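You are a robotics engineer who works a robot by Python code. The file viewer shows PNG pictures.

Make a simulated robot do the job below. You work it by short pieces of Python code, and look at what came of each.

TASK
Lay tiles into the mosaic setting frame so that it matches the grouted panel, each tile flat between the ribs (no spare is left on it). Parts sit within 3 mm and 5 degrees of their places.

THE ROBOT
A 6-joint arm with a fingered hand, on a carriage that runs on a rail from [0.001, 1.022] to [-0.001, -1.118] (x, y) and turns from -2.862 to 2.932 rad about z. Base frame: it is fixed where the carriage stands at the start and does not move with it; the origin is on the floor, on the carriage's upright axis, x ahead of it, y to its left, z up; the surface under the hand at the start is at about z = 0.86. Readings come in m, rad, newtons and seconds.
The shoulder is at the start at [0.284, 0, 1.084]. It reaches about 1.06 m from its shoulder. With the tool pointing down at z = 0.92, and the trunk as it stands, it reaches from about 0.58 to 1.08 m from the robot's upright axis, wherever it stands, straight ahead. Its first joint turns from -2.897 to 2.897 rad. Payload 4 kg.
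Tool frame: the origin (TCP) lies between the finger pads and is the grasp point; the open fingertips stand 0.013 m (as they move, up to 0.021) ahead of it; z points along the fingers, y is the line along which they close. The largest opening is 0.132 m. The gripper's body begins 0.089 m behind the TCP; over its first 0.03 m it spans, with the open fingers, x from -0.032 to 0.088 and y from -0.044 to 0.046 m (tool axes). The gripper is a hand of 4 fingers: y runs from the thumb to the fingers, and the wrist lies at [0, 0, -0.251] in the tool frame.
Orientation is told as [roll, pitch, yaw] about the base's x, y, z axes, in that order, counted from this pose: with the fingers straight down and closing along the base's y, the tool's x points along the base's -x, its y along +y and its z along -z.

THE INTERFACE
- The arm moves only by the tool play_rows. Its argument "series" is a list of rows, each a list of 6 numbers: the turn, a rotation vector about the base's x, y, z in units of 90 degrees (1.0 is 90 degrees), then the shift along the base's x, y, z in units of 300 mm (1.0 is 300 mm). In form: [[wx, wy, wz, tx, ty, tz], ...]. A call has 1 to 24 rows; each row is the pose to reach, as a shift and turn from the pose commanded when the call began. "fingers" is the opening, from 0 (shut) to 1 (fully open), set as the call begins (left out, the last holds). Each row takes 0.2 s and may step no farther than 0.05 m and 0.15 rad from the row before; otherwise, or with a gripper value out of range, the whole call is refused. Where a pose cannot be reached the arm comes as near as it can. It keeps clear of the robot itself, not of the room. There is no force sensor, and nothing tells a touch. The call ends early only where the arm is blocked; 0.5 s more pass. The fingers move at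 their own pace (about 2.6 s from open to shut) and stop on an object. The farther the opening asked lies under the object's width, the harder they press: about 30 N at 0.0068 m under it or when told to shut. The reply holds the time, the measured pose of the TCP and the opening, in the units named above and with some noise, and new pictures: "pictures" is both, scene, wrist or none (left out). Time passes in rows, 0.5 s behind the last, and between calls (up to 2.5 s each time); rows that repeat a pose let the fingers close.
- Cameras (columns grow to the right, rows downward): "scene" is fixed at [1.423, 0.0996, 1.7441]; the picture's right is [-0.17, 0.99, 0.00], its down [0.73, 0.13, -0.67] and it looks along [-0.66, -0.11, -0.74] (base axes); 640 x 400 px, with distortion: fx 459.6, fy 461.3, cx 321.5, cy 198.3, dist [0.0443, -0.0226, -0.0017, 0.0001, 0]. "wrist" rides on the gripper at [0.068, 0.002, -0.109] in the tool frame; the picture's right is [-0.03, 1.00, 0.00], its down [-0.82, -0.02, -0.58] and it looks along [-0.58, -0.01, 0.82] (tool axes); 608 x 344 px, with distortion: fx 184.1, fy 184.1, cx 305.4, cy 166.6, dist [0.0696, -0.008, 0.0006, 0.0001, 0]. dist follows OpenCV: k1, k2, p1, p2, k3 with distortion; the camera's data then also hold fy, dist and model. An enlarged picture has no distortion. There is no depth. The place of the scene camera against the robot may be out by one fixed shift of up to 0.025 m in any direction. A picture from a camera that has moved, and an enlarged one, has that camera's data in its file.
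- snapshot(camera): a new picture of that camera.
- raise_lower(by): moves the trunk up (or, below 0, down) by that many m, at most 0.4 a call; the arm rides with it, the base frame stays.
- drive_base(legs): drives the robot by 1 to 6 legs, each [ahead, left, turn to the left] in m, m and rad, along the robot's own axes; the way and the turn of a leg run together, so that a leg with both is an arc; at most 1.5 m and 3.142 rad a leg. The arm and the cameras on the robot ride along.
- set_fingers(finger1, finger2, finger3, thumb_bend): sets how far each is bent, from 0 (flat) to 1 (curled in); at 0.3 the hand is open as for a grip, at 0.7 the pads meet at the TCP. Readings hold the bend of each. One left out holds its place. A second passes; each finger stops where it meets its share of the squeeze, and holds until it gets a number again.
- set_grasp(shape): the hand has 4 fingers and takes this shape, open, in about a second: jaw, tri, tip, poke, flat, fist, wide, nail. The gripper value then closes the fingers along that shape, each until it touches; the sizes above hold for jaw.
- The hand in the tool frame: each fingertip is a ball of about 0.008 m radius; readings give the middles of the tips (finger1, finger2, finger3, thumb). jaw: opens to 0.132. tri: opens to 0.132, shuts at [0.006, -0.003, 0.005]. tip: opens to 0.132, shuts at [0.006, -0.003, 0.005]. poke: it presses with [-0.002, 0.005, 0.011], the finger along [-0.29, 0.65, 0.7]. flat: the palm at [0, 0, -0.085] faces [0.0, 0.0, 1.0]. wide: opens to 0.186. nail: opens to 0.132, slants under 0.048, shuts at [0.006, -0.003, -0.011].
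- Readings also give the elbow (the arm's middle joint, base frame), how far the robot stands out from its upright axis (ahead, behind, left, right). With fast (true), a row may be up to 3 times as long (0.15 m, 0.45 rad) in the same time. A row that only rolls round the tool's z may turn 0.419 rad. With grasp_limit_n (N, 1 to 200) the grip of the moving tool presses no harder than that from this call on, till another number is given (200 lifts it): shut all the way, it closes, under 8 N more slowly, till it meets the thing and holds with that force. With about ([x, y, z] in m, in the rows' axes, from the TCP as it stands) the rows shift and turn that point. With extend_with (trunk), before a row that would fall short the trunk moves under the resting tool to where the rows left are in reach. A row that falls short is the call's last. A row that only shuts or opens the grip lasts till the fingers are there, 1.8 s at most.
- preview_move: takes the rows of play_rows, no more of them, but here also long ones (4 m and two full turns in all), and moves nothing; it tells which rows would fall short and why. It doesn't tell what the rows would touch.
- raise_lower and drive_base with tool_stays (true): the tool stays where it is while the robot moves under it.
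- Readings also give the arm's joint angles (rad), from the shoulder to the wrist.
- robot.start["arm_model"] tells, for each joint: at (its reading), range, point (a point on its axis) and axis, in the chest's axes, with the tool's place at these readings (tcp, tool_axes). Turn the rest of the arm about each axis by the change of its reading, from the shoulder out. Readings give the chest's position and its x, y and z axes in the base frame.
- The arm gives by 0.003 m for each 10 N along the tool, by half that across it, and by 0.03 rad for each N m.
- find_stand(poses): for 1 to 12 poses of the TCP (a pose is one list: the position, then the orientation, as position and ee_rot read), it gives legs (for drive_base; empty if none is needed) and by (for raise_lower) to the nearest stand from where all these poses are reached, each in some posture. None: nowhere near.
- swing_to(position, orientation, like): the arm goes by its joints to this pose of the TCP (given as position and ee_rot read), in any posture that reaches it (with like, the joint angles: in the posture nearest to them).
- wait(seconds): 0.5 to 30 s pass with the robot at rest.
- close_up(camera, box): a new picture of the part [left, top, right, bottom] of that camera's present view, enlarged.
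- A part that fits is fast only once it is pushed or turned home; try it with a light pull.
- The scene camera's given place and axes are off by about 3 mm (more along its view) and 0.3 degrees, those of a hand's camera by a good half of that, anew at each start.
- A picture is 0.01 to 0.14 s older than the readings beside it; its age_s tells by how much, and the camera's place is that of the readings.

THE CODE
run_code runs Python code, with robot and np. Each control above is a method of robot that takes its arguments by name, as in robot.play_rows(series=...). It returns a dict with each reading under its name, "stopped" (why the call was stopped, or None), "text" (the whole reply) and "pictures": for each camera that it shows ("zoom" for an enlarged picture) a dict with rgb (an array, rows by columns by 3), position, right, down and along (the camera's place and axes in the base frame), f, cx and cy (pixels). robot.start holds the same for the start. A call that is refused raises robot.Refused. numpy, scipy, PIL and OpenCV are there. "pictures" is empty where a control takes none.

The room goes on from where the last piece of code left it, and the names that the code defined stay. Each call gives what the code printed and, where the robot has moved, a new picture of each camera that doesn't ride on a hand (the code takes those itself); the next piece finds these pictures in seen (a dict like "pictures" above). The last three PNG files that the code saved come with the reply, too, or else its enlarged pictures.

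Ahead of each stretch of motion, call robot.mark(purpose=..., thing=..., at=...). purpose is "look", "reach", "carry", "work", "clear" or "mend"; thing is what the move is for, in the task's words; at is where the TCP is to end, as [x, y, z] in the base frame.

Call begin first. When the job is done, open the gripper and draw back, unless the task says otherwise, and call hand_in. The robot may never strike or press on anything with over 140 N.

Request:
begin()

```text
The code runs in /workdir/runs/start0.
t: 0.0
position: [0.6227, 0.4177, 1.1541]
ee_rot: [-0.002, 0.001, -0.001]
opening: 0.132
shape: jaw
bend: [0.3, 0.3, 0.3, 0.3]
fingertips: [[0.0181, 0.0739, 0.0049], [-0.0179, 0.0738, 0.0051], [-0.0184, -0.0736, 0.0049], [0.0184, -0.0732, 0.0056]]
joint angles: [-0.89, 0.305, 0.0, 1.562, 0.0, 1.274, -0.681]
elbow: [0.3865, 0.1282, 1.4783]
trunk travel left (down, up): [-0.4, 0.228]
robot x, y, heading: [0.0015, 0.0036, 0.002]
stands out: [0.678, 0.3, 1.252, 1.348]
chest position: [0.2836, -0.0018, 1.0847]
chest axes: [[1.0, 0.0, 0.0], [0.0, 1.0, 0.0], [0.0, 0.0, 1.0]]
at 0 s; pictures: scene
```

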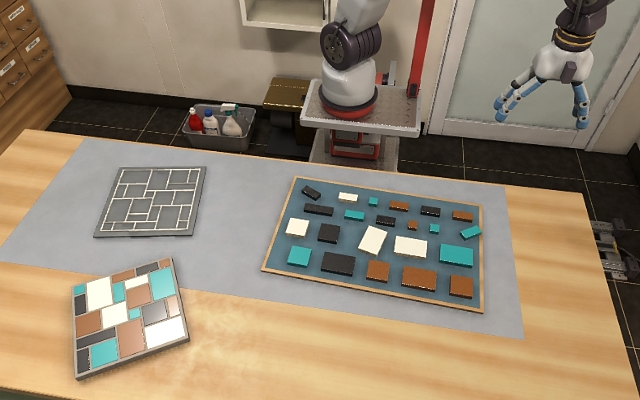

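```python
import numpy as np, cv2
from PIL import Image
print({k:(v if k not in('pictures',) else list(v)) for k,v in robot.start.items()})
Z={}
for n,b in dict(frame=[80,150,220,250],panel=[55,250,205,390],tray=[250,165,500,320]).items():
    r=robot.close_up(camera='scene',box=b)
    Z[n]=r['pictures']['zoom']
    print(n,{k:(v.shape if k=='rgb' else v) for k,v in Z[n].items()})
```

```text
{'stopped': None, 'text': 't: 0.0\nposition: [0.6227, 0.4177, 1.1541]\nee_rot: [-0.002, 0.001, -0.001]\nopening: 0.132\nshape: jaw\nbend: [0.3, 0.3, 0.3, 0.3]\nfingertips: [[0.0181, 0.0739, 0.0049], [-0.0179, 0.0738, 0.0051], [-0.0184, -0.0736, 0.0049], [0.0184, -0.0732, 0.0056]]\njoint angles: [-0.89, 0.305, 0.0, 1.562, 0.0, 1.274, -0.681]\nelbow: [0.3865, 0.1282, 1.4783]\ntrunk travel left (down, up): [-0.4, 0.228]\nrobot x, y, heading: [0.0015, 0.0036, 0.002]\nstands out: [0.678, 0.3, 1.252, 1.348]\nchest position: [0.2836, -0.0018, 1.0847]\nchest axes: [[1.0, 0.0, 0.0], [0.0, 1.0, 0.0], [0.0, 0.0, 1.0]]', 't': 0.0, 'position': [0.6227, 0.4177, 1.1541], 'ee_rot': [-0.002, 0.001, -0.001], 'opening': 0.132, 'shape': 'jaw', 'bend': [0.3, 0.3, 0.3, 0.3], 'fingertips': [[0.0181, 0.0739, 0.0049], [-0.0179, 0.0738, 0.0051], [-0.0184, -0.0736, 0.0049], [0.0184, -0.0732, 0.0056]], 'joint angles': [-0.89, 0.305, 0.0, 1.562, 0.0, 1.274, -0.681], 'elbow': [0.3865, 0.1282, 1.4783], 'trunk travel left (down, up)': [-0.4, 0.228], 'robot x, y, heading': [0.0015, 0.0036, 0.002], 'stands out': [0.678, 0.3, 1.252, 1.348], 'chest position': [0.2836, -0.0018, 1.0847], 'chest axes': [[1.0, 0.0, 0.0], [0.0, 1.0, 0.0], [0.0, 0.0, 1.0]], 'pictures': ['scene', 'wrist'], 'arm_model': {'at': [-0.88994, 0.30491, 0.0, 1.56277, -0.00035, 1.27409, -0.68085], 'range': [[-2.86234, 2.86234], [-1.46608, 2.05949],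 [0.0, 0.0], [0.03491, 2.56563], [-2.86234, 2.86234], [-2.00713, 2.00713], [-3.00197, 3.00197]], 'point': [[0.0, 0.0, -0.1625], [0.0, 0.0, 0.0], [0.024, 0.0297, 0.1213], [0.1042, 0.1286, 0.3924], [0.184, 0.2271, 0.3955], [0.3379, 0.4171, 0.3208], [0.3379, 0.417, 0.2508]], 'axis': [[0.0, 0.0, -1.0], [-0.777, 0.6295, 0.0], [0.0, 0.0, 0.0], [-0.777, 0.6295, 0.0], [0.602, 0.743, -0.2924], [-0.7771, 0.6294, -0.0004], [0.0002, -0.0003, -1.0]], 'slides': [False, False, False, False, False, False, False], 'tcp': [0.3379, 0.417, 0.0694], 'tool_axes': [[-1.0, -0.0001, -0.0002], [-0.0001, 1.0, -0.0003], [0.0002, -0.0003, -1.0]]}}
frame {'position': array([1.423 , 0.0996, 1.7441]), 'right': array([-0.1683,  0.9857,  0.    ]), 'down': array([ 0.7335,  0.1253, -0.668 ]), 'along': array([-0.6585, -0.1124, -0.7441]), 'f': 1835.4, 'cx': 999.4, 'cy': 191.2, 'age_s': 0.101, 'rgb': (397, 640, 3)}
panel {'position': array([1.423 , 0.0996, 1.7441]), 'right': array([-0.1683,  0.9857,  0.    ]), 'down': array([ 0.7335,  0.1253, -0.668 ]), 'along': array([-0.6585, -0.1124, -0.7441]), 'f': 1315.8, 'cx': 862.4, 'cy': -146.5, 'age_s': 0.101, 'rgb': (397, 640, 3)}
tray {'position': array([1.423 , 0.0996, 1.7441]), 'right': array([-0.1683,  0.9857,  0.    ]), 'down': array([ 0.7335,  0.1253, -0.668 ]), 'along': array([-0.6585, -0.1124, -0.7441]), 'f': 1182.2, 'cx': 183.7, 'cy': 85.3, 'age_s': 0.101, 'rgb': (397, 640, 3)}
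at 0 s; pictures: 002_zoom.png, 003_zoom.png, 004_zoom.png
```

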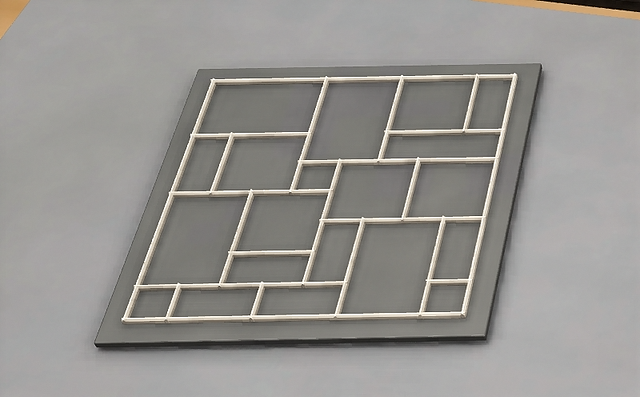

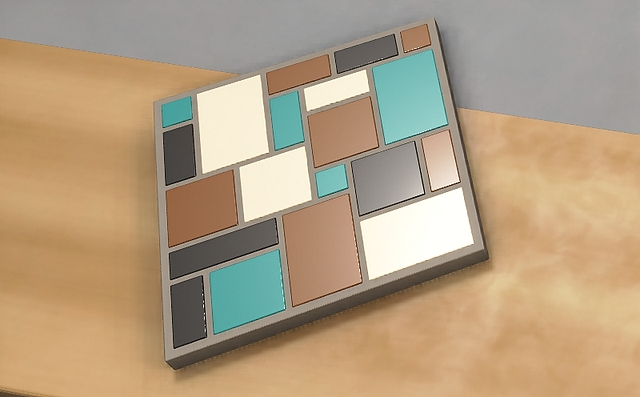

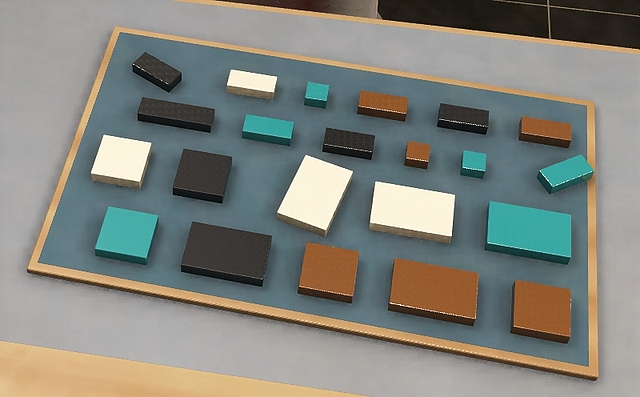

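```python
def ray(p,u,v):
    u=np.asarray(u,float);v=np.asarray(v,float)
    x=(u-p['cx'])/p['f']; y=(v-p['cy'])/p.get('fy',p['f'])
    if p.get('dist') is not None:
        K=np.array([[p['f'],0,p['cx']],[0,p.get('fy',p['f']),p['cy']],[0,0,1]])
        q=cv2.undistortPoints(np.stack([u.ravel(),v.ravel()],-1)[:,None,:],K,np.array(p['dist'],float))[:,0]
        x=q[:,0].reshape(u.shape);y=q[:,1].reshape(u.shape)
    return x[...,None]*np.array(p['right'])+y[...,None]*np.array(p['down'])+np.array(p['along'])
def onz(p,u,v,z):
    d=ray(p,u,v); o=np.array(p['position'])
    return o+d*((z-o[2])/d[...,2])[...,None]
def proj(p,P):
    P=np.asarray(P,float)-np.array(p['position'])
    zz=P@np.array(p['along']); x=P@np.array(p['right'])/zz; y=P@np.array(p['down'])/zz
    if p.get('dist') is not None:
        k1,k2,p1,p2,k3=p['dist']; r2=x*x+y*y; s=1+k1*r2+k2*r2**2+k3*r2**3
        x,y=x*s+2*p1*x*y+p2*(r2+2*x*x), y*s+p1*(r2+2*y*y)+2*p2*x*y
    return np.stack([x*p['f']+p['cx'],y*p.get('fy',p['f'])+p['cy']],-1)
def topdown(p,x0,x1,y0,y1,z,res=0.0005):
    # picture: rows along +x (down), columns along +y (right), as seen from the scene camera's side
    xs=np.arange(x0,x1,res);ys=np.arange(y0,y1,res)
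    X,Y=np.meshgrid(xs,ys,indexing='ij')
    uv=proj(p,np.stack([X,Y,np.full_like(X,z)],-1)).astype(np.float32)
    return cv2.remap(p['rgb'],uv[...,0],uv[...,1],cv2.INTER_CUBIC)
for n in Z:
    p=Z[n]; print(n,onz(p,[0,640,640,0],[0,0,397,397],0.86).round(3))
print({k:(v.shape if k=='rgb' else v) for k,v in robot.start['pictures']['wrist'].items()})
Image.fromarray(robot.start['pictures']['wrist']['rgb']).resize((1216,688)).save('w0.png')
Image.fromarray(topdown(Z['frame'],0.55,0.95,-0.70,-0.25,0.865)).save('fr.png')
Image.fromarray(topdown(Z['panel'],0.85,1.25,-0.55,-0.15,0.88)).save('pa.png')
```

```text
frame [[ 0.58  -0.768  0.86 ]
 [ 0.503 -0.318  0.86 ]
 [ 0.837 -0.215  0.86 ]
 [ 0.9   -0.586  0.86 ]]
panel [[ 0.919 -0.705  0.86 ]
 [ 0.831 -0.187  0.86 ]
 [ 1.14  -0.097  0.86 ]
 [ 1.21  -0.513  0.86 ]]
tray [[ 0.552 -0.249  0.86 ]
 [ 0.437  0.429  0.86 ]
 [ 0.914  0.389  0.86 ]
 [ 1.001 -0.124  0.86 ]]
{'position': array([0.553 , 0.4202, 1.2633]), 'right': array([0.0247, 0.9997, 0.0016]), 'down': array([ 0.8166, -0.0211,  0.5768]), 'along': array([ 0.5767, -0.0129, -0.8169]), 'f': 184.1, 'cx': 305.4, 'cy': 166.6, 'fy': 184.1, 'dist': array([ 0.0696, -0.008 ,  0.0006,  0.0001,  0.    ]), 'model': 'radial', 'age_s': 0.034, 'rgb': (344, 608, 3)}
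at 0 s; pictures: w0.png, fr.png, pa.png
```

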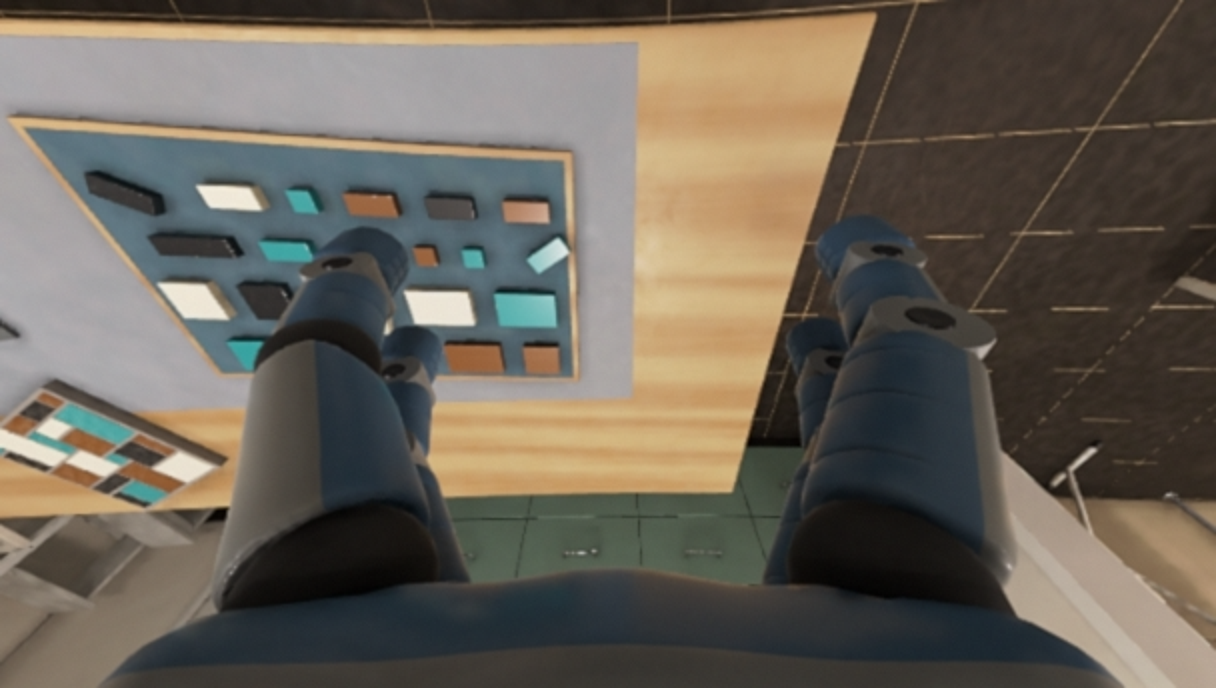

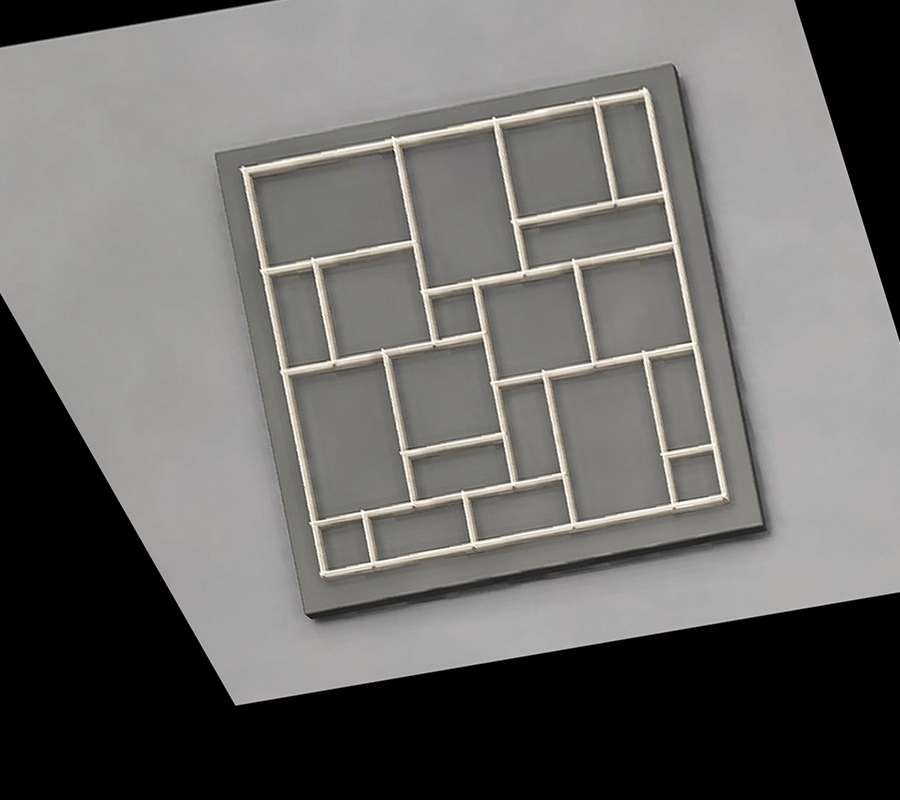

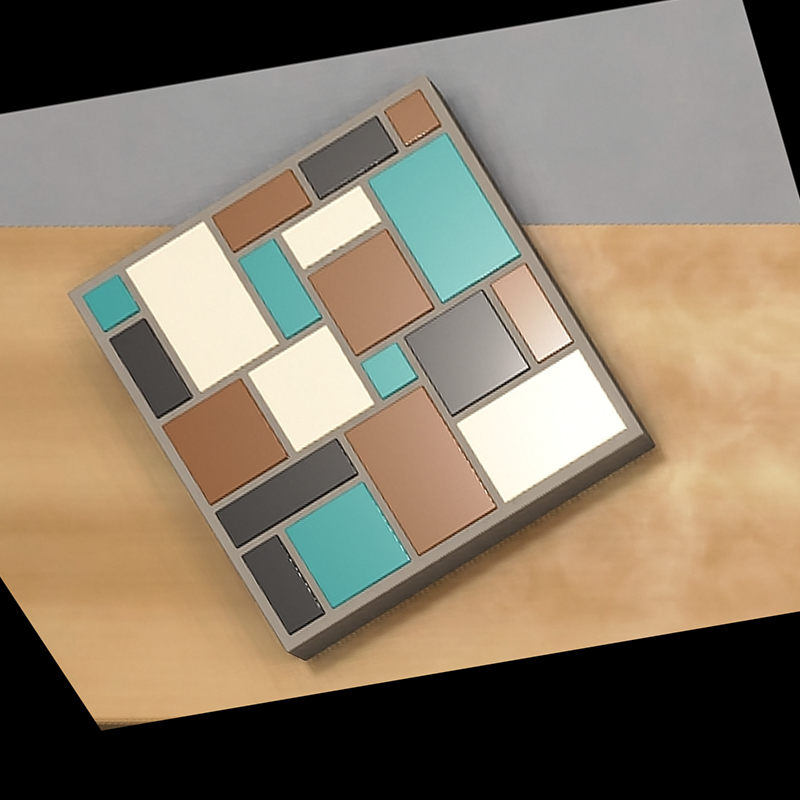

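```python
def cu(cam,box):
    return robot.close_up(camera=cam,box=box)['pictures']['zoom']
def save(img,name,s=1):
    im=Image.fromarray(img)
    if s!=1: im=im.resize((int(im.width*s),int(im.height*s)),Image.BICUBIC)
    im.save(name)
a=cu('scene',[90,195,170,245]); b=cu('scene',[395,245,490,305]); c=cu('scene',[410,195,490,245])
save(a['rgb'],'a.png',2);save(b['rgb'],'b.png',2);save(c['rgb'],'c.png',2)
print(a['f'],b['f'],c['f'])
```

```text
3677.0 3054.2 3671.0
at 0 s; pictures: a.png, b.png, c.png
```

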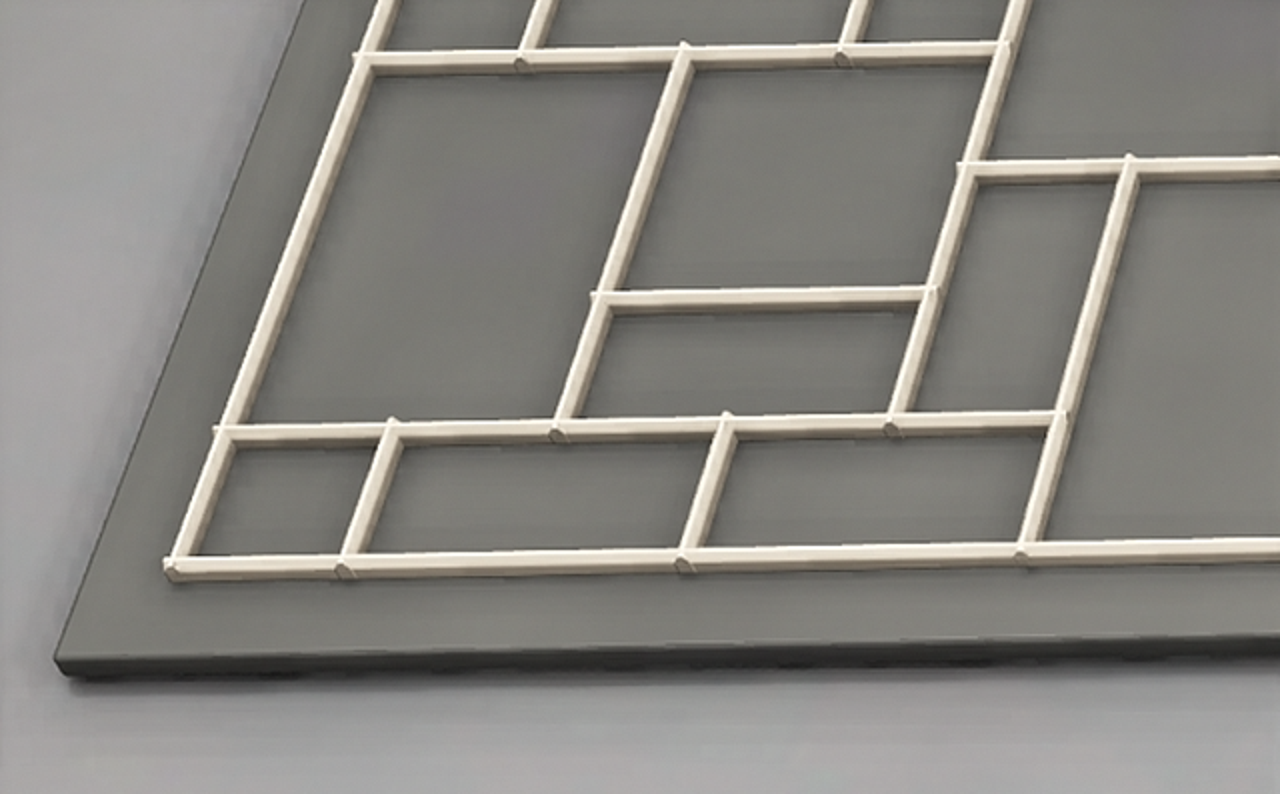

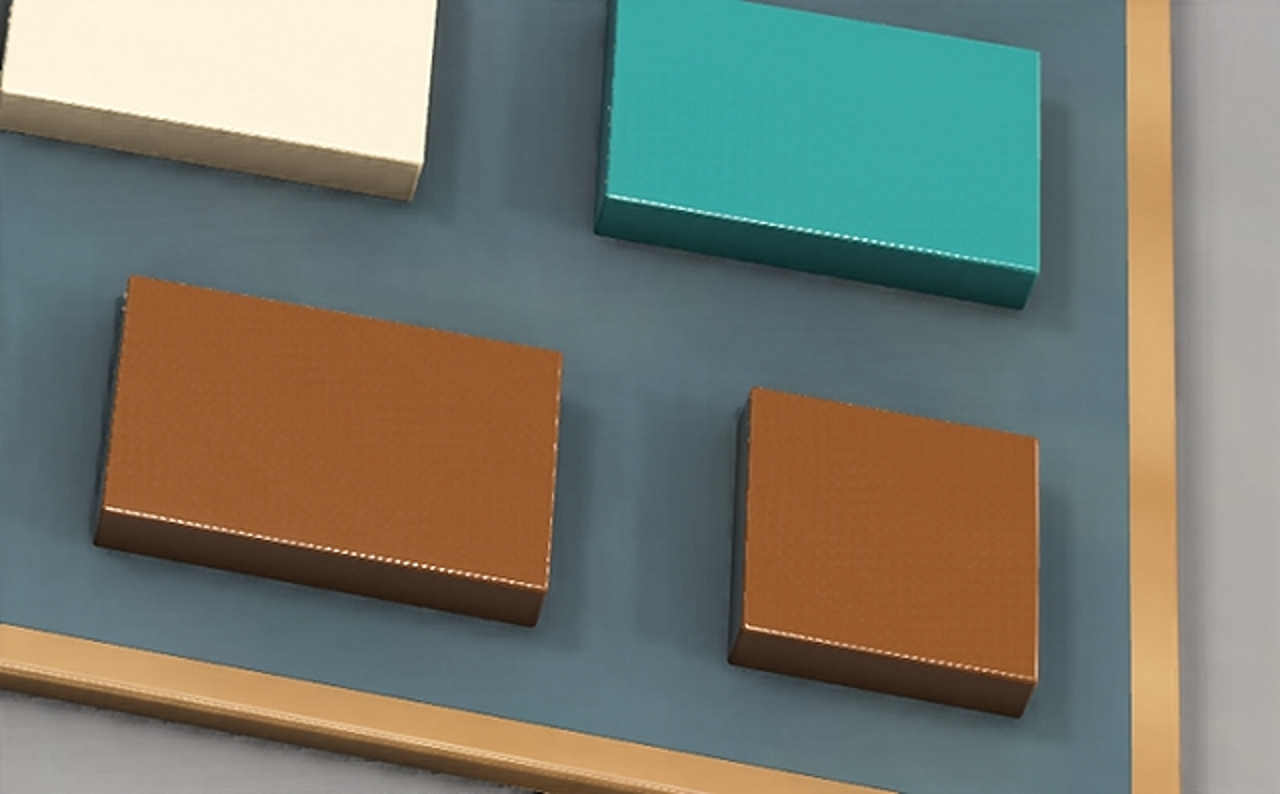

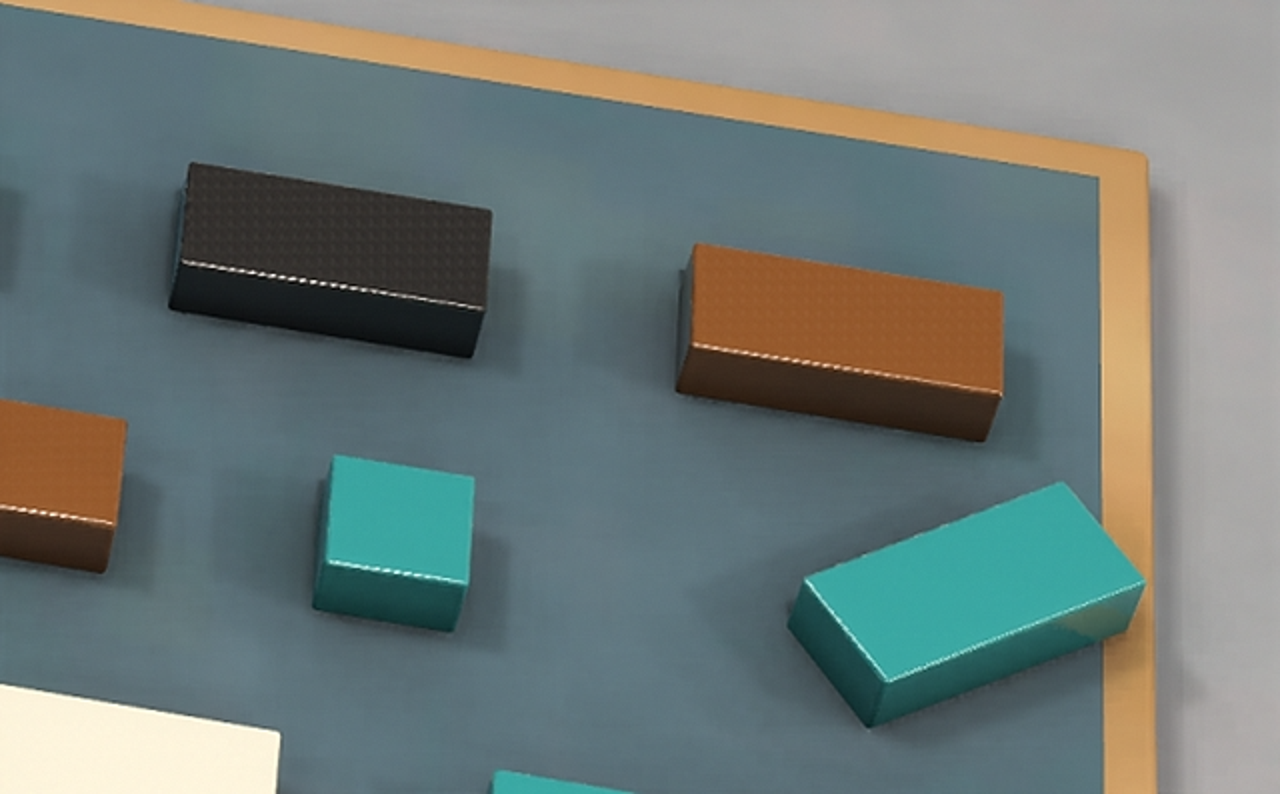

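```python
def height(p,top,bot,zb):
    B=onz(p,bot[0],bot[1],zb)
    hs=np.arange(0,0.03,0.0001)
    e=[np.linalg.norm(proj(p,B+[0,0,h])-np.array(top)) for h in hs]
    return hs[np.argmin(e)],min(e)
h=lambda q:(np.array(q)+0.5)/2-0.5
zb=0.866
print(height(b,h([1036,680]),h([1021,717]),zb),height(b,h([745,625]),h([729,662]),zb),height(b,h([105,507]),h([95,545]),zb),height(c,h([1002,393]),h([986,441]),zb),height(c,h([468,582]),h([454,631]),zb))
for p,q in [(b,[[752,387],[1040,438],[1036,680],[745,625]]),(b,[[131,275],[563,352],[547,588],[105,507]]),(c,[[695,244],[1004,292],[1002,393],[692,344]]),(c,[[334,455],[475,477],[468,582],[327,560]])]:
    q=h(q);P=onz(p,q[:,0],q[:,1],0.878)
    print(P.mean(0).round(4),np.linalg.norm(P-np.roll(P,1,0),axis=1).round(4))
w1=cu('wrist',[150,60,310,200]); w2=cu('wrist',[0,40,160,200]); 
save(w1['rgb'],'a.png',2);save(w2['rgb'],'b.png',2)
hs=cu('scene',[480,40,620,140]); save(hs['rgb'],'c.png',2)
print({k:v for k,v in w1.items() if k!='rgb'})
```

```text
(np.float64(0.011300000000000001), np.float64(1.2978580074892678)) (np.float64(0.0117), np.float64(0.4289098282414127)) (np.float64(0.0118), np.float64(0.24106649649762285)) (np.float64(0.0114), np.float64(1.2466116807611018)) (np.float64(0.0118), np.float64(0.6499232014510123))
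[0.8533 0.3089 0.878 ] [0.0459 0.0467 0.0463 0.0458]
[0.8491 0.2188 0.878 ] [0.0461 0.0719 0.0461 0.0714]
[0.6524 0.3188 0.878 ] [0.0206 0.0468 0.0206 0.0464]
[0.7036 0.2514 0.878 ] [0.0205 0.021  0.0205 0.0208]
{'position': array([0.553 , 0.4202, 1.2633]), 'right': array([0.0247, 0.9997, 0.0016]), 'down': array([ 0.8166, -0.0211,  0.5768]), 'along': array([ 0.5767, -0.0129, -0.8169]), 'f': 461.8, 'cx': 484.9, 'cy': 262.0, 'age_s': 0.034}
at 0 s; pictures: a.png, b.png, c.png
```

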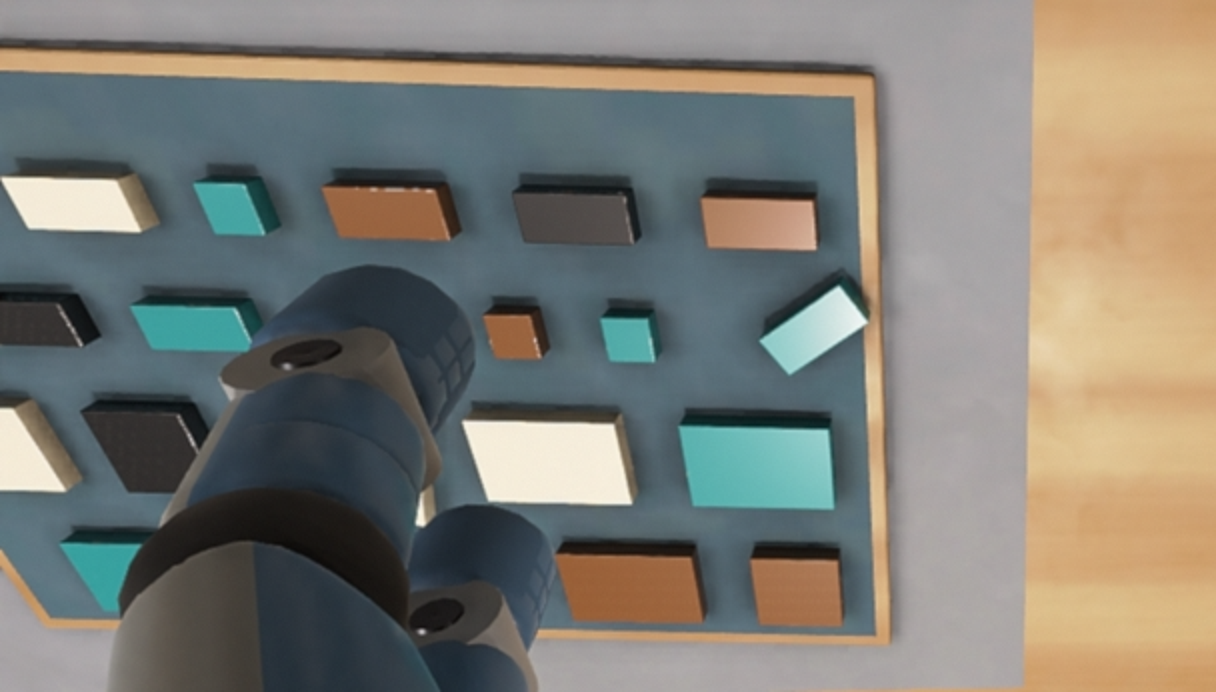

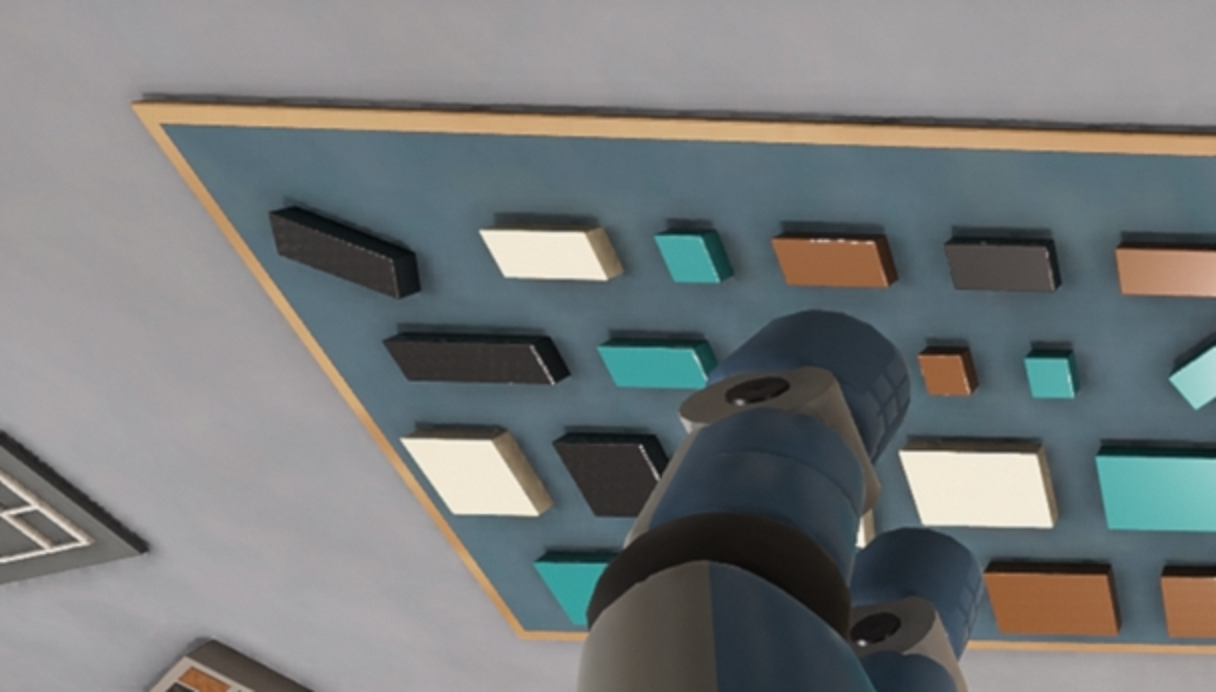

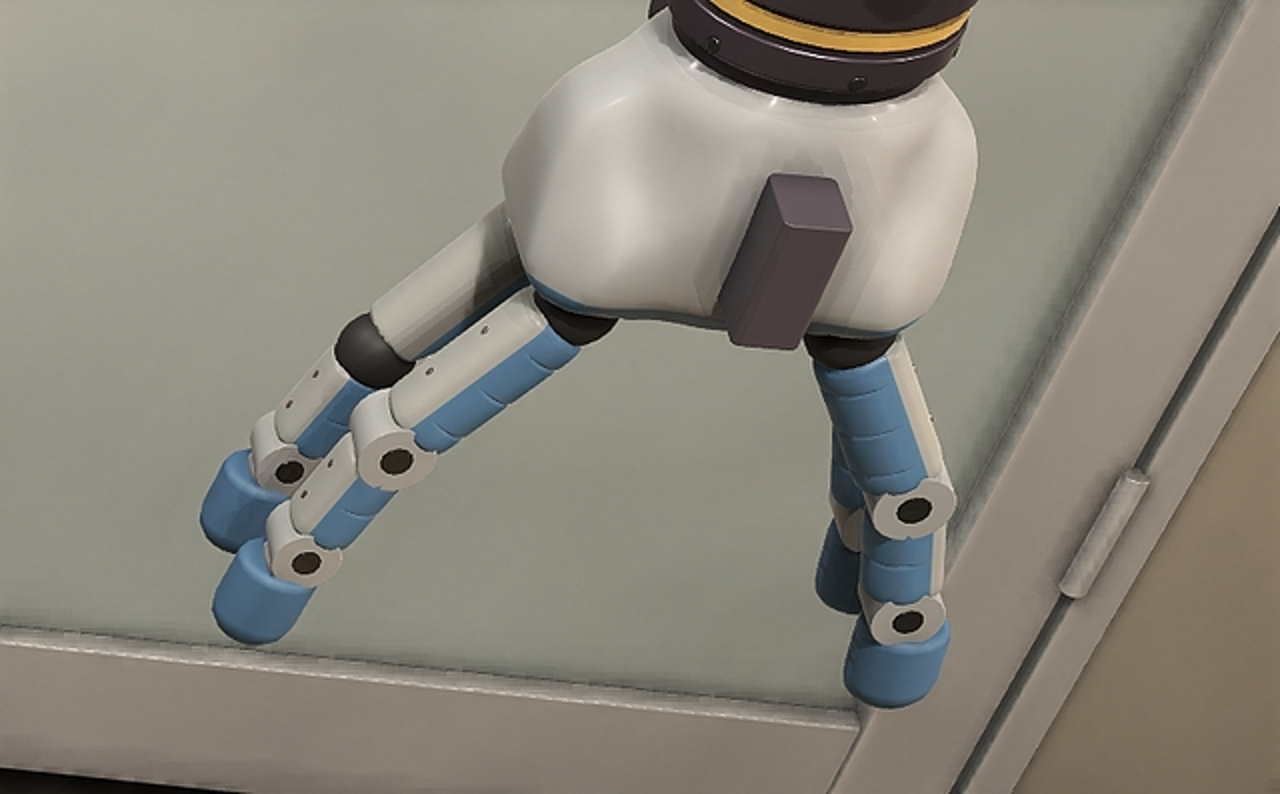

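```python
from scipy.optimize import least_squares
from scipy.spatial.transform import Rotation as Rot
from scipy.ndimage import map_coordinates, gaussian_filter
T0={'k12a':[(143,53),(182,69),(170,83),(133,67)],'w12':[(231,69),(278,74),(275,91),(227,85)],'t11a':[(308,82),(329,84),(327,100),(305,97)],
'b12a':[(360,90),(408,96),(407,112),(358,107)],'k12b':[(440,103),(489,109),(488,126),(438,120)],'b12b':[(521,116),(571,122),(571,139),(520,132)],
'k13':[(142,97),(215,106),(212,123),(138,114)],'t12a':[(246,114),(294,120),(292,137),(243,131)],'k12c':[(326,127),(375,133),(373,150),(324,144)],
'b11':[(408,141),(430,143),(429,161),(406,158)],'t11b':[(463,149),(487,152),(486,170),(462,167)],'t12b':[(538,170),(580,154),(593,170),(552,186)],
'w22':[(102,135),(152,141),(141,179),(91,173)],'k22':[(182,148),(232,154),(224,194),(173,187)],'w23a':[(353,172),(326,227),(277,210),(306,155)],
'w23b':[(375,181),(455,191),(453,233),(370,222)],'t23':[(489,201),(571,211),(571,254),(486,243)],'t22':[(106,206),(158,213),(147,256),(95,249)],
'k23':[(190,222),(272,233),(264,277),(181,265)],'b22a':[(305,242),(359,249),(354,295),(299,287)],'b23':[(394,258),(479,270),(476,316),(389,303)],'b22b':[(516,280),(572,287),(571,335),(513,326)]}
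# tile pose: x,y,yaw ; its short side lies along (cos yaw, sin yaw), its long side along (-sin yaw, cos yaw)
def R2(a): return np.array([[np.cos(a),-np.sin(a)],[np.sin(a),np.cos(a)]])
def rect(x,y,a,w,l,z):
    c=np.array([[-w,-l],[-w,l],[w,l],[w,-l]])/2@R2(a).T+[x,y]
    return np.c_[c,np.full(4,z)]
tiles={}
for n,q in T0.items():
    q=np.array(q,float);P=onz(Z['tray'],q[:,0],q[:,1],0.878)
    d=(P[1]-P[0]+P[2]-P[3]); a=np.arctan2(d[1],d[0])-np.pi/2
    tiles[n]=np.r_[P.mean(0)[:2],a]
def edgepts(p,A,B,sr=5,n=14,trim=0.15,sig=1.0,mode='max'):
    img=p.setdefault('_g%g'%sig,None)
    if img is None:
        img=np.sqrt(p['rgb'].astype(np.float32))*16
        img=np.stack([gaussian_filter(img[...,k],sig) for k in range(3)],-1); p['_g%g'%sig]=img
    ts=np.linspace(trim,1-trim,n); P=A+ts[:,None]*(B-A)
    uv=proj(p,P); d=proj(p,P+1e-4*(B-A)/np.linalg.norm(B-A))-uv; d/=np.linalg.norm(d,axis=1)[:,None]; nn=np.c_[-d[:,1],d[:,0]]
    s=np.arange(-sr,sr+.01,0.25); out=[]
    H,W=img.shape[:2]
    for k in range(n):
        pts=uv[k]+s[:,None]*nn[k]
        if pts.min()<3 or pts[:,0].max()>W-4 or pts[:,1].max()>H-4: continue
        pr=np.mean([np.stack([map_coordinates(img[...,c],[(pts+o*d[k])[:,1],(pts+o*d[k])[:,0]],order=1) for c in range(3)],-1) for o in(-2,-1,0,1,2)],0)
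        g=np.linalg.norm(pr[4:]-pr[:-4],axis=1); i=np.argmax(g)
        if i==0 or i==len(g)-1 or g[i]<3: continue
        lo=max(0,i-4);hi=min(len(g),i+5); wv=np.clip(g[lo:hi]-0.7*g[i],0,None)
        out.append(np.r_[uv[k]+nn[k]*(wv@s[2:-2][lo:hi]/wv.sum()),g[i]])
    return np.array(out).reshape(-1,3)
def linres(p,A,B,uv):
    # pixel distance of points from the projected line AB
    o=np.array(p['position']); nrm=np.cross(A-o,B-o); d=ray(p,uv[:,0],uv[:,1])
    return d@nrm/np.hypot(nrm@p['right'],nrm@p['down'])*p['f']
def box_edges(p,x,y,a,w,l,zt,h,which='sil'):
    # silhouette edges: (index, level) ; level 0 top, 1 bottom
    T=rect(x,y,a,w,l,zt);o=np.array(p['position']);E=[]
    for i in range(4):
        m=(T[i]+T[(i+1)%4])/2; out=m-T.mean(0)
        front=(o-m)@out>0
        if which=='sil': E.append((i,int(front)))
        elif which=='top': E.append((i,0))
        else:
            E.append((i,0))
            if front:E.append((i,1))
    return E
def seg(x,y,a,w,l,zt,h,e):
    T=rect(x,y,a,w,l,zt-h*e[1]); return T[e[0]],T[(e[0]+1)%4]
sc=robot.start['pictures']['scene']
def zoom_at(cam,full,P,half):
    uv=proj(full,P); H,W=full['rgb'].shape[:2]; hw=half; hh=half*H/W
    l=np.clip(uv[0]-hw,0,W-2*hw); t=np.clip(uv[1]-hh,0,H-2*hh)
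    return cu(cam,[float(l),float(t),float(l+2*hw),float(t+2*hh)])
SZ={1:0.0206,2:0.0462,3:0.0718}
def dims(n): return SZ[int(n[1])],SZ[int(n[2])]
zs={n:zoom_at('scene',sc,np.r_[t[:2],0.875],50) for n,t in tiles.items()}
obsS={}
vis=[]
for n,t in tiles.items():
    p=zs[n];w,l=dims(n);x=np.r_[t,w,l]
    for sr in(5,2.5):
        E=box_edges(p,*x,0.878,0.012,'all')
        ob=[(e,edgepts(p,*seg(*x,0.878,0.012,e),sr=sr)) for e in E]
        ob=[(e,u) for e,u in ob if len(u)>3]
        f=lambda x:np.concatenate([linres(p,*seg(*x,0.878,0.012,e),u) for e,u in ob])
        s=least_squares(f,x,loss='soft_l1',f_scale=0.5,x_scale=[1e-3,1e-3,.02,1e-3,1e-3]);x=s.x
    obsS[n]=ob;tiles[n]=x[:3]
    print(n,x[:2].round(4),np.degrees(x[2]).round(1),(x[3:]*1000).round(1),np.std(s.fun).round(2))
    im=p['rgb'].copy()
    for e,u in ob:
        for q in u: cv2.circle(im,(int(round(q[0])),int(round(q[1]))),1,(255,0,0),-1)
    c=proj(p,np.r_[x[:2],0.874]).astype(int); vis.append(cv2.getRectSubPix(im,(260,200),(float(c[0]),float(c[1]))))
vis+= [np.zeros_like(vis[0])]*2
save(np.vstack([np.hstack(vis[i*6:i*6+6]) for i in range(4)]),'a.png')
```

```text
k12a [ 0.6381 -0.0618] -27.7 [21.  46.3] 0.33
w12 [0.639  0.0342] -2.4 [21.  46.6] 0.81
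t11a [0.6421 0.0988] -2.5 [21.2 21. ] 0.38
b12a [0.6452 0.1636] -2.6 [21.  46.8] 0.39
k12b [0.6488 0.241 ] -2.1 [20.9 46.8] 0.54
b12b [0.6523 0.3187] -2.2 [20.9 46.7] 0.38
k13 [ 0.6904 -0.033 ] -2.7 [21.  72.2] 0.4
t12a [0.6946 0.057 ] -2.3 [21.1 46.5] 0.53
k12c [0.6982 0.1346] -2.4 [21.  46.5] 0.44
b11 [0.7013 0.1993] -2.6 [21.  21.1] 0.59
t11b [0.7037 0.2512] -2.5 [21.1 21.2] 0.32
t12b [0.7009 0.3357] 33.1 [21.1 46.6] 0.38
w22 [ 0.7556 -0.0734] -2.6 [46.6 46.6] 0.56
k22 [0.7592 0.004 ] -2.7 [46.6 46.7] 0.32
w23a [0.7643 0.1089] -105.0 [46.7 72.7] 0.45
w23b [0.768  0.1971] -2.7 [46.2 72.2] 0.38
t23 [0.7731 0.2999] -2.6 [46.7 72.3] 0.35
t22 [ 0.8365 -0.0516] -2.6 [46.6 46.5] 0.29
k23 [0.8407 0.0381] -2.6 [46.6 71.5] 0.38
b22a [0.8451 0.1285] -2.6 [46.6 46.7] 0.32
b23 [0.8494 0.2188] -2.6 [46.6 71.8] 0.69
b22b [0.8534 0.3088] -2.6 [46.6 46.7] 0.33
at 0 s; pictures: a.png
```

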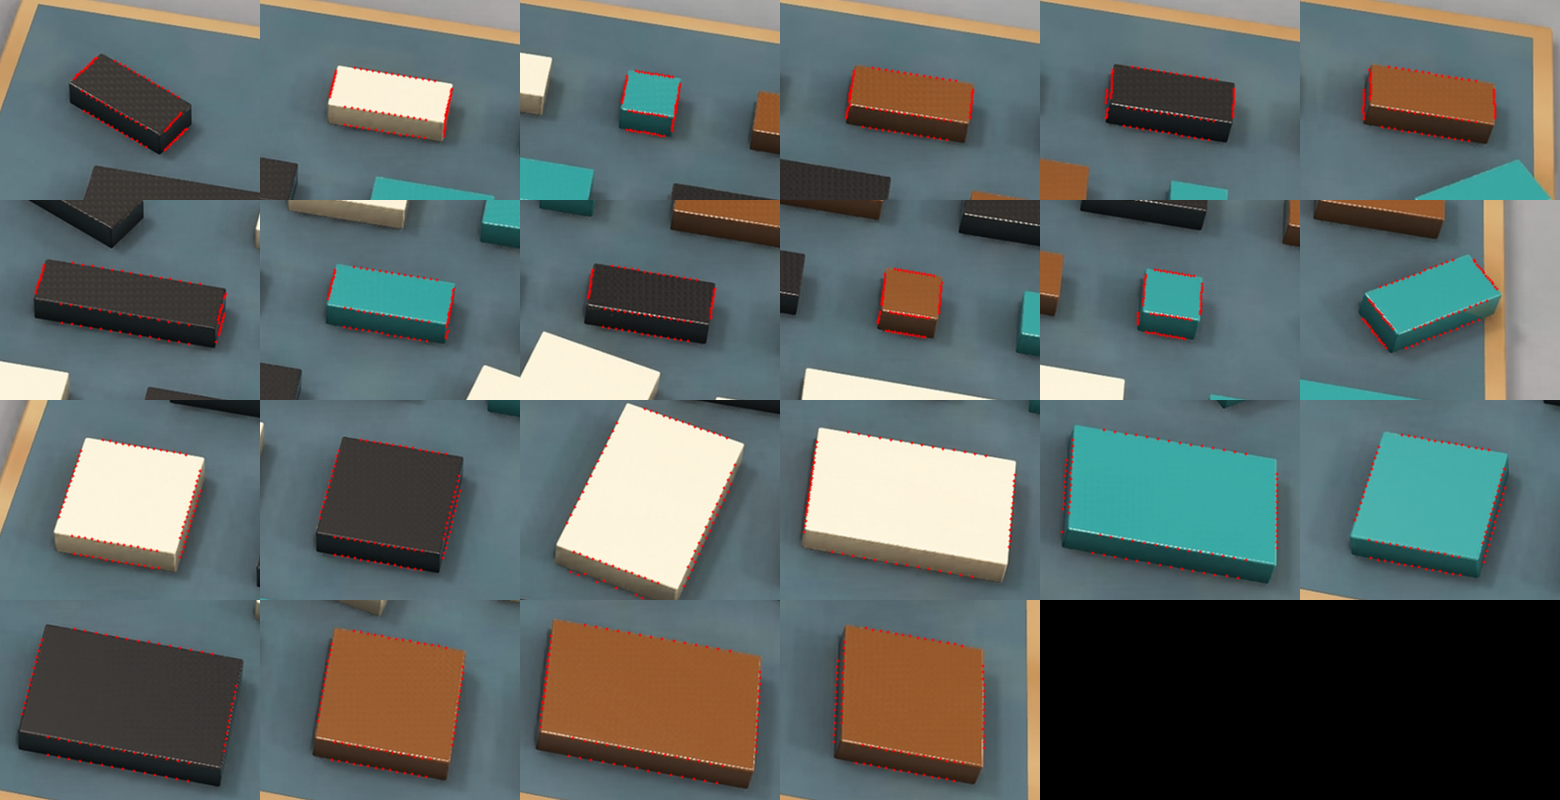

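```python
picks=[(w1,'b12b',[(701,197),(817,197),(818,251),(707,248)]),(w1,'b22b',[(751,558),(840,559),(844,627),(759,625)]),(w1,'t23',[(680,424),(832,427),(835,509),(694,507)]),
(w2,'w12',[(479,229),(585,231),(610,280),(505,278)]),(w2,'w22',[(401,437),(492,438),(539,516),(453,514)])]
SZ={1:0.021,2:0.0466,3:0.0722}
def f(x):
    r=[]
    for p,n,q in picks:
        q=h(q);P=rect(*tiles[n],*dims(n),0.878)+x[:3]
        r.append((proj(p,P)-q).ravel())
    return np.concatenate(r)
s=least_squares(f,np.zeros(3));print(s.x,np.std(s.fun));sh0=s.x
wf=robot.start['pictures']['wrist']
namesW=['k12a','w12','t11a','b12a','k12b','b12b','k13','b11','t11b','t12b','w22','w23b','t23','b23','b22b']
obsW={};vis=[]
for n in namesW:
    t=tiles[n]+np.r_[sh0[:2],0];zt=0.878+sh0[2]
    p=zoom_at('wrist',wf,np.r_[t[:2],zt],45);w,l=dims(n);x=t.copy()
    for sr in(6,3):
        E=box_edges(p,*x,w,l,zt,0.012,'top')
        ob=[(e,edgepts(p,*seg(*x,w,l,zt,0.012,e),sr=sr,sig=1.2)) for e in E]
        ob=[(e,u) for e,u in ob if len(u)>3]
        f=lambda x:np.concatenate([linres(p,*seg(*x,w,l,zt,0.012,e),u) for e,u in ob])
        s=least_squares(f,x,loss='soft_l1',f_scale=0.5,x_scale=[1e-3,1e-3,.02]);x=s.x
    obsW[n]=(p,ob); print(n,((x-t)*[1000,1000,57]).round(2),np.std(s.fun).round(2))
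    im=p['rgb'].copy()
    for e,u in ob:
        for q in u: cv2.circle(im,(int(round(q[0])),int(round(q[1]))),1,(255,0,0),-1)
    c=proj(p,np.r_[x[:2],zt]).astype(int); vis.append(cv2.getRectSubPix(im,(300,200),(float(c[0]),float(c[1]))))
save(np.vstack([np.hstack(vis[i*5:i*5+5]) for i in range(3)]),'a.png')
```

```text
[ 0.01765124  0.01118695 -0.00431048] 1.0354713885954536
k12a [-0.99  0.85 -0.16] 0.24
w12 [-0.31  0.47 -0.52] 0.12
t11a [ 0.19  0.28 -0.11] 0.17
b12a [ 0.47 -0.15 -0.37] 0.15
k12b [ 1.15 -0.39 -0.65] 0.27
b12b [ 1.67 -0.54 -0.46] 0.2
k13 [-1.18  0.37 -0.17] 0.2
b11 [ 0.3  -0.6  -0.04] 0.14
t11b [ 0.78 -0.63 -0.23] 0.12
t12b [ 1.5  -0.95 -0.42] 0.27
w22 [-1.98  0.42 -0.34] 0.16
w23b [ 0.22 -0.78 -0.31] 0.13
t23 [ 0.89 -0.94 -0.33] 0.19
b23 [-0.63 -1.29 -0.43] 0.23
b22b [ 0.41 -1.21 -0.32] 0.14
at 0 s; pictures: a.png
```

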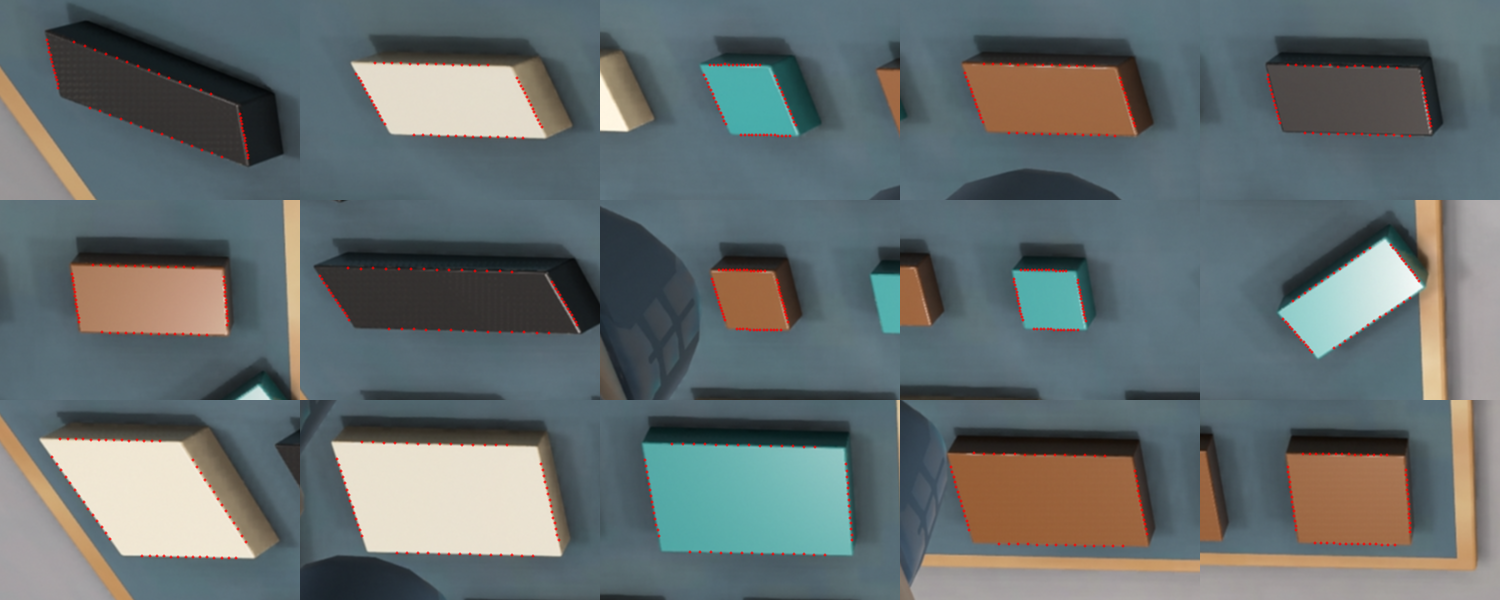

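```python
for i in range(5):
    r=robot.snapshot(camera='wrist'); p=r['pictures']['wrist']
    print({k:r.get(k) for k in('t','position','ee_rot')},p['position'],p['along'],p['right'])
print(r['text'])
CELLS=dict(A=(0,0,3,2,'w'),B=(3,0,2,3,'b'),C=(5,0,2,2,'t'),D=(7,0,1,2,'k'),E=(5,2,3,1,'k'),F=(0,2,1,2,'b'),G=(1,2,2,2,'k'),H=(3,3,1,1,'t'),I=(4,3,2,2,'w'),J=(6,3,2,2,'b'),
K=(0,4,2,3,'t'),L=(2,4,2,2,'b'),M=(2,6,2,1,'w'),N=(4,5,1,2,'t'),O=(5,5,2,3,'w'),P=(7,5,1,2,'k'),Q=(7,7,1,1,'t'),R=(0,7,1,1,'b'),S=(1,7,2,1,'k'),T=(3,7,2,1,'b'))  # c0,r0,nc,nr,colour
G=np.full((10,10),'.')
for k,(c,r_,nc,nr,_) in CELLS.items(): G[r_+1:r_+1+nr,c+1:c+1+nc]=k
print('\n'.join(''.join(x) for x in G))
RIBS=[]  # unit segments (r0,c0,r1,c1)
for r_ in range(9):
    for c in range(8):
        if G[r_,c+1]!=G[r_+1,c+1]: RIBS.append((r_,c,r_,c+1))
for c in range(9):
    for r_ in range(8):
        if G[r_+1,c]!=G[r_+1,c+1]: RIBS.append((r_,c,r_+1,c))
q=np.array([[246,171],[647,93],[725,496],[323,574]])*0.0005+[-0.70,0.55]
print(q[:,::-1],q.mean(0)[::-1],np.linalg.norm(q-np.roll(q,1,0),axis=1)/8,np.degrees(np.arctan2(78,401.5)))
pa=cu('scene',[110,255,195,365]); save(pa['rgb'],'a.png',2)
fa=cu('scene',[160,160,215,195]); save(fa['rgb'],'b.png',2)
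```

```text
{'t': None, 'position': None, 'ee_rot': None} [0.553  0.4202 1.2633] [ 0.5767 -0.0129 -0.8169] [0.0247 0.9997 0.0016]
{'t': None, 'position': None, 'ee_rot': None} [0.553  0.4202 1.2633] [ 0.5767 -0.0129 -0.8169] [0.0247 0.9997 0.0016]
{'t': None, 'position': None, 'ee_rot': None} [0.553  0.4202 1.2633] [ 0.5767 -0.0129 -0.8169] [0.0247 0.9997 0.0016]
{'t': None, 'position': None, 'ee_rot': None} [0.553  0.4202 1.2633] [ 0.5767 -0.0129 -0.8169] [0.0247 0.9997 0.0016]
{'t': None, 'position': None, 'ee_rot': None} [0.553  0.4202 1.2633] [ 0.5767 -0.0129 -0.8169] [0.0247 0.9997 0.0016]
taken
..........
.AAABBCCD.
.AAABBCCD.
.FGGBBEEE.
.FGGHIIJJ.
.KKLLIIJJ.
.KKLLNOOP.
.KKMMNOOP.
.RSSTTOOQ.
..........
[[ 0.6355 -0.577 ]
 [ 0.5965 -0.3765]
 [ 0.798  -0.3375]
 [ 0.837  -0.5385]] [ 0.71675  -0.457375] [0.02564313 0.02553223 0.02565494 0.02559358] 10.993991555252409
at 0 s; pictures: a.png, b.png
```

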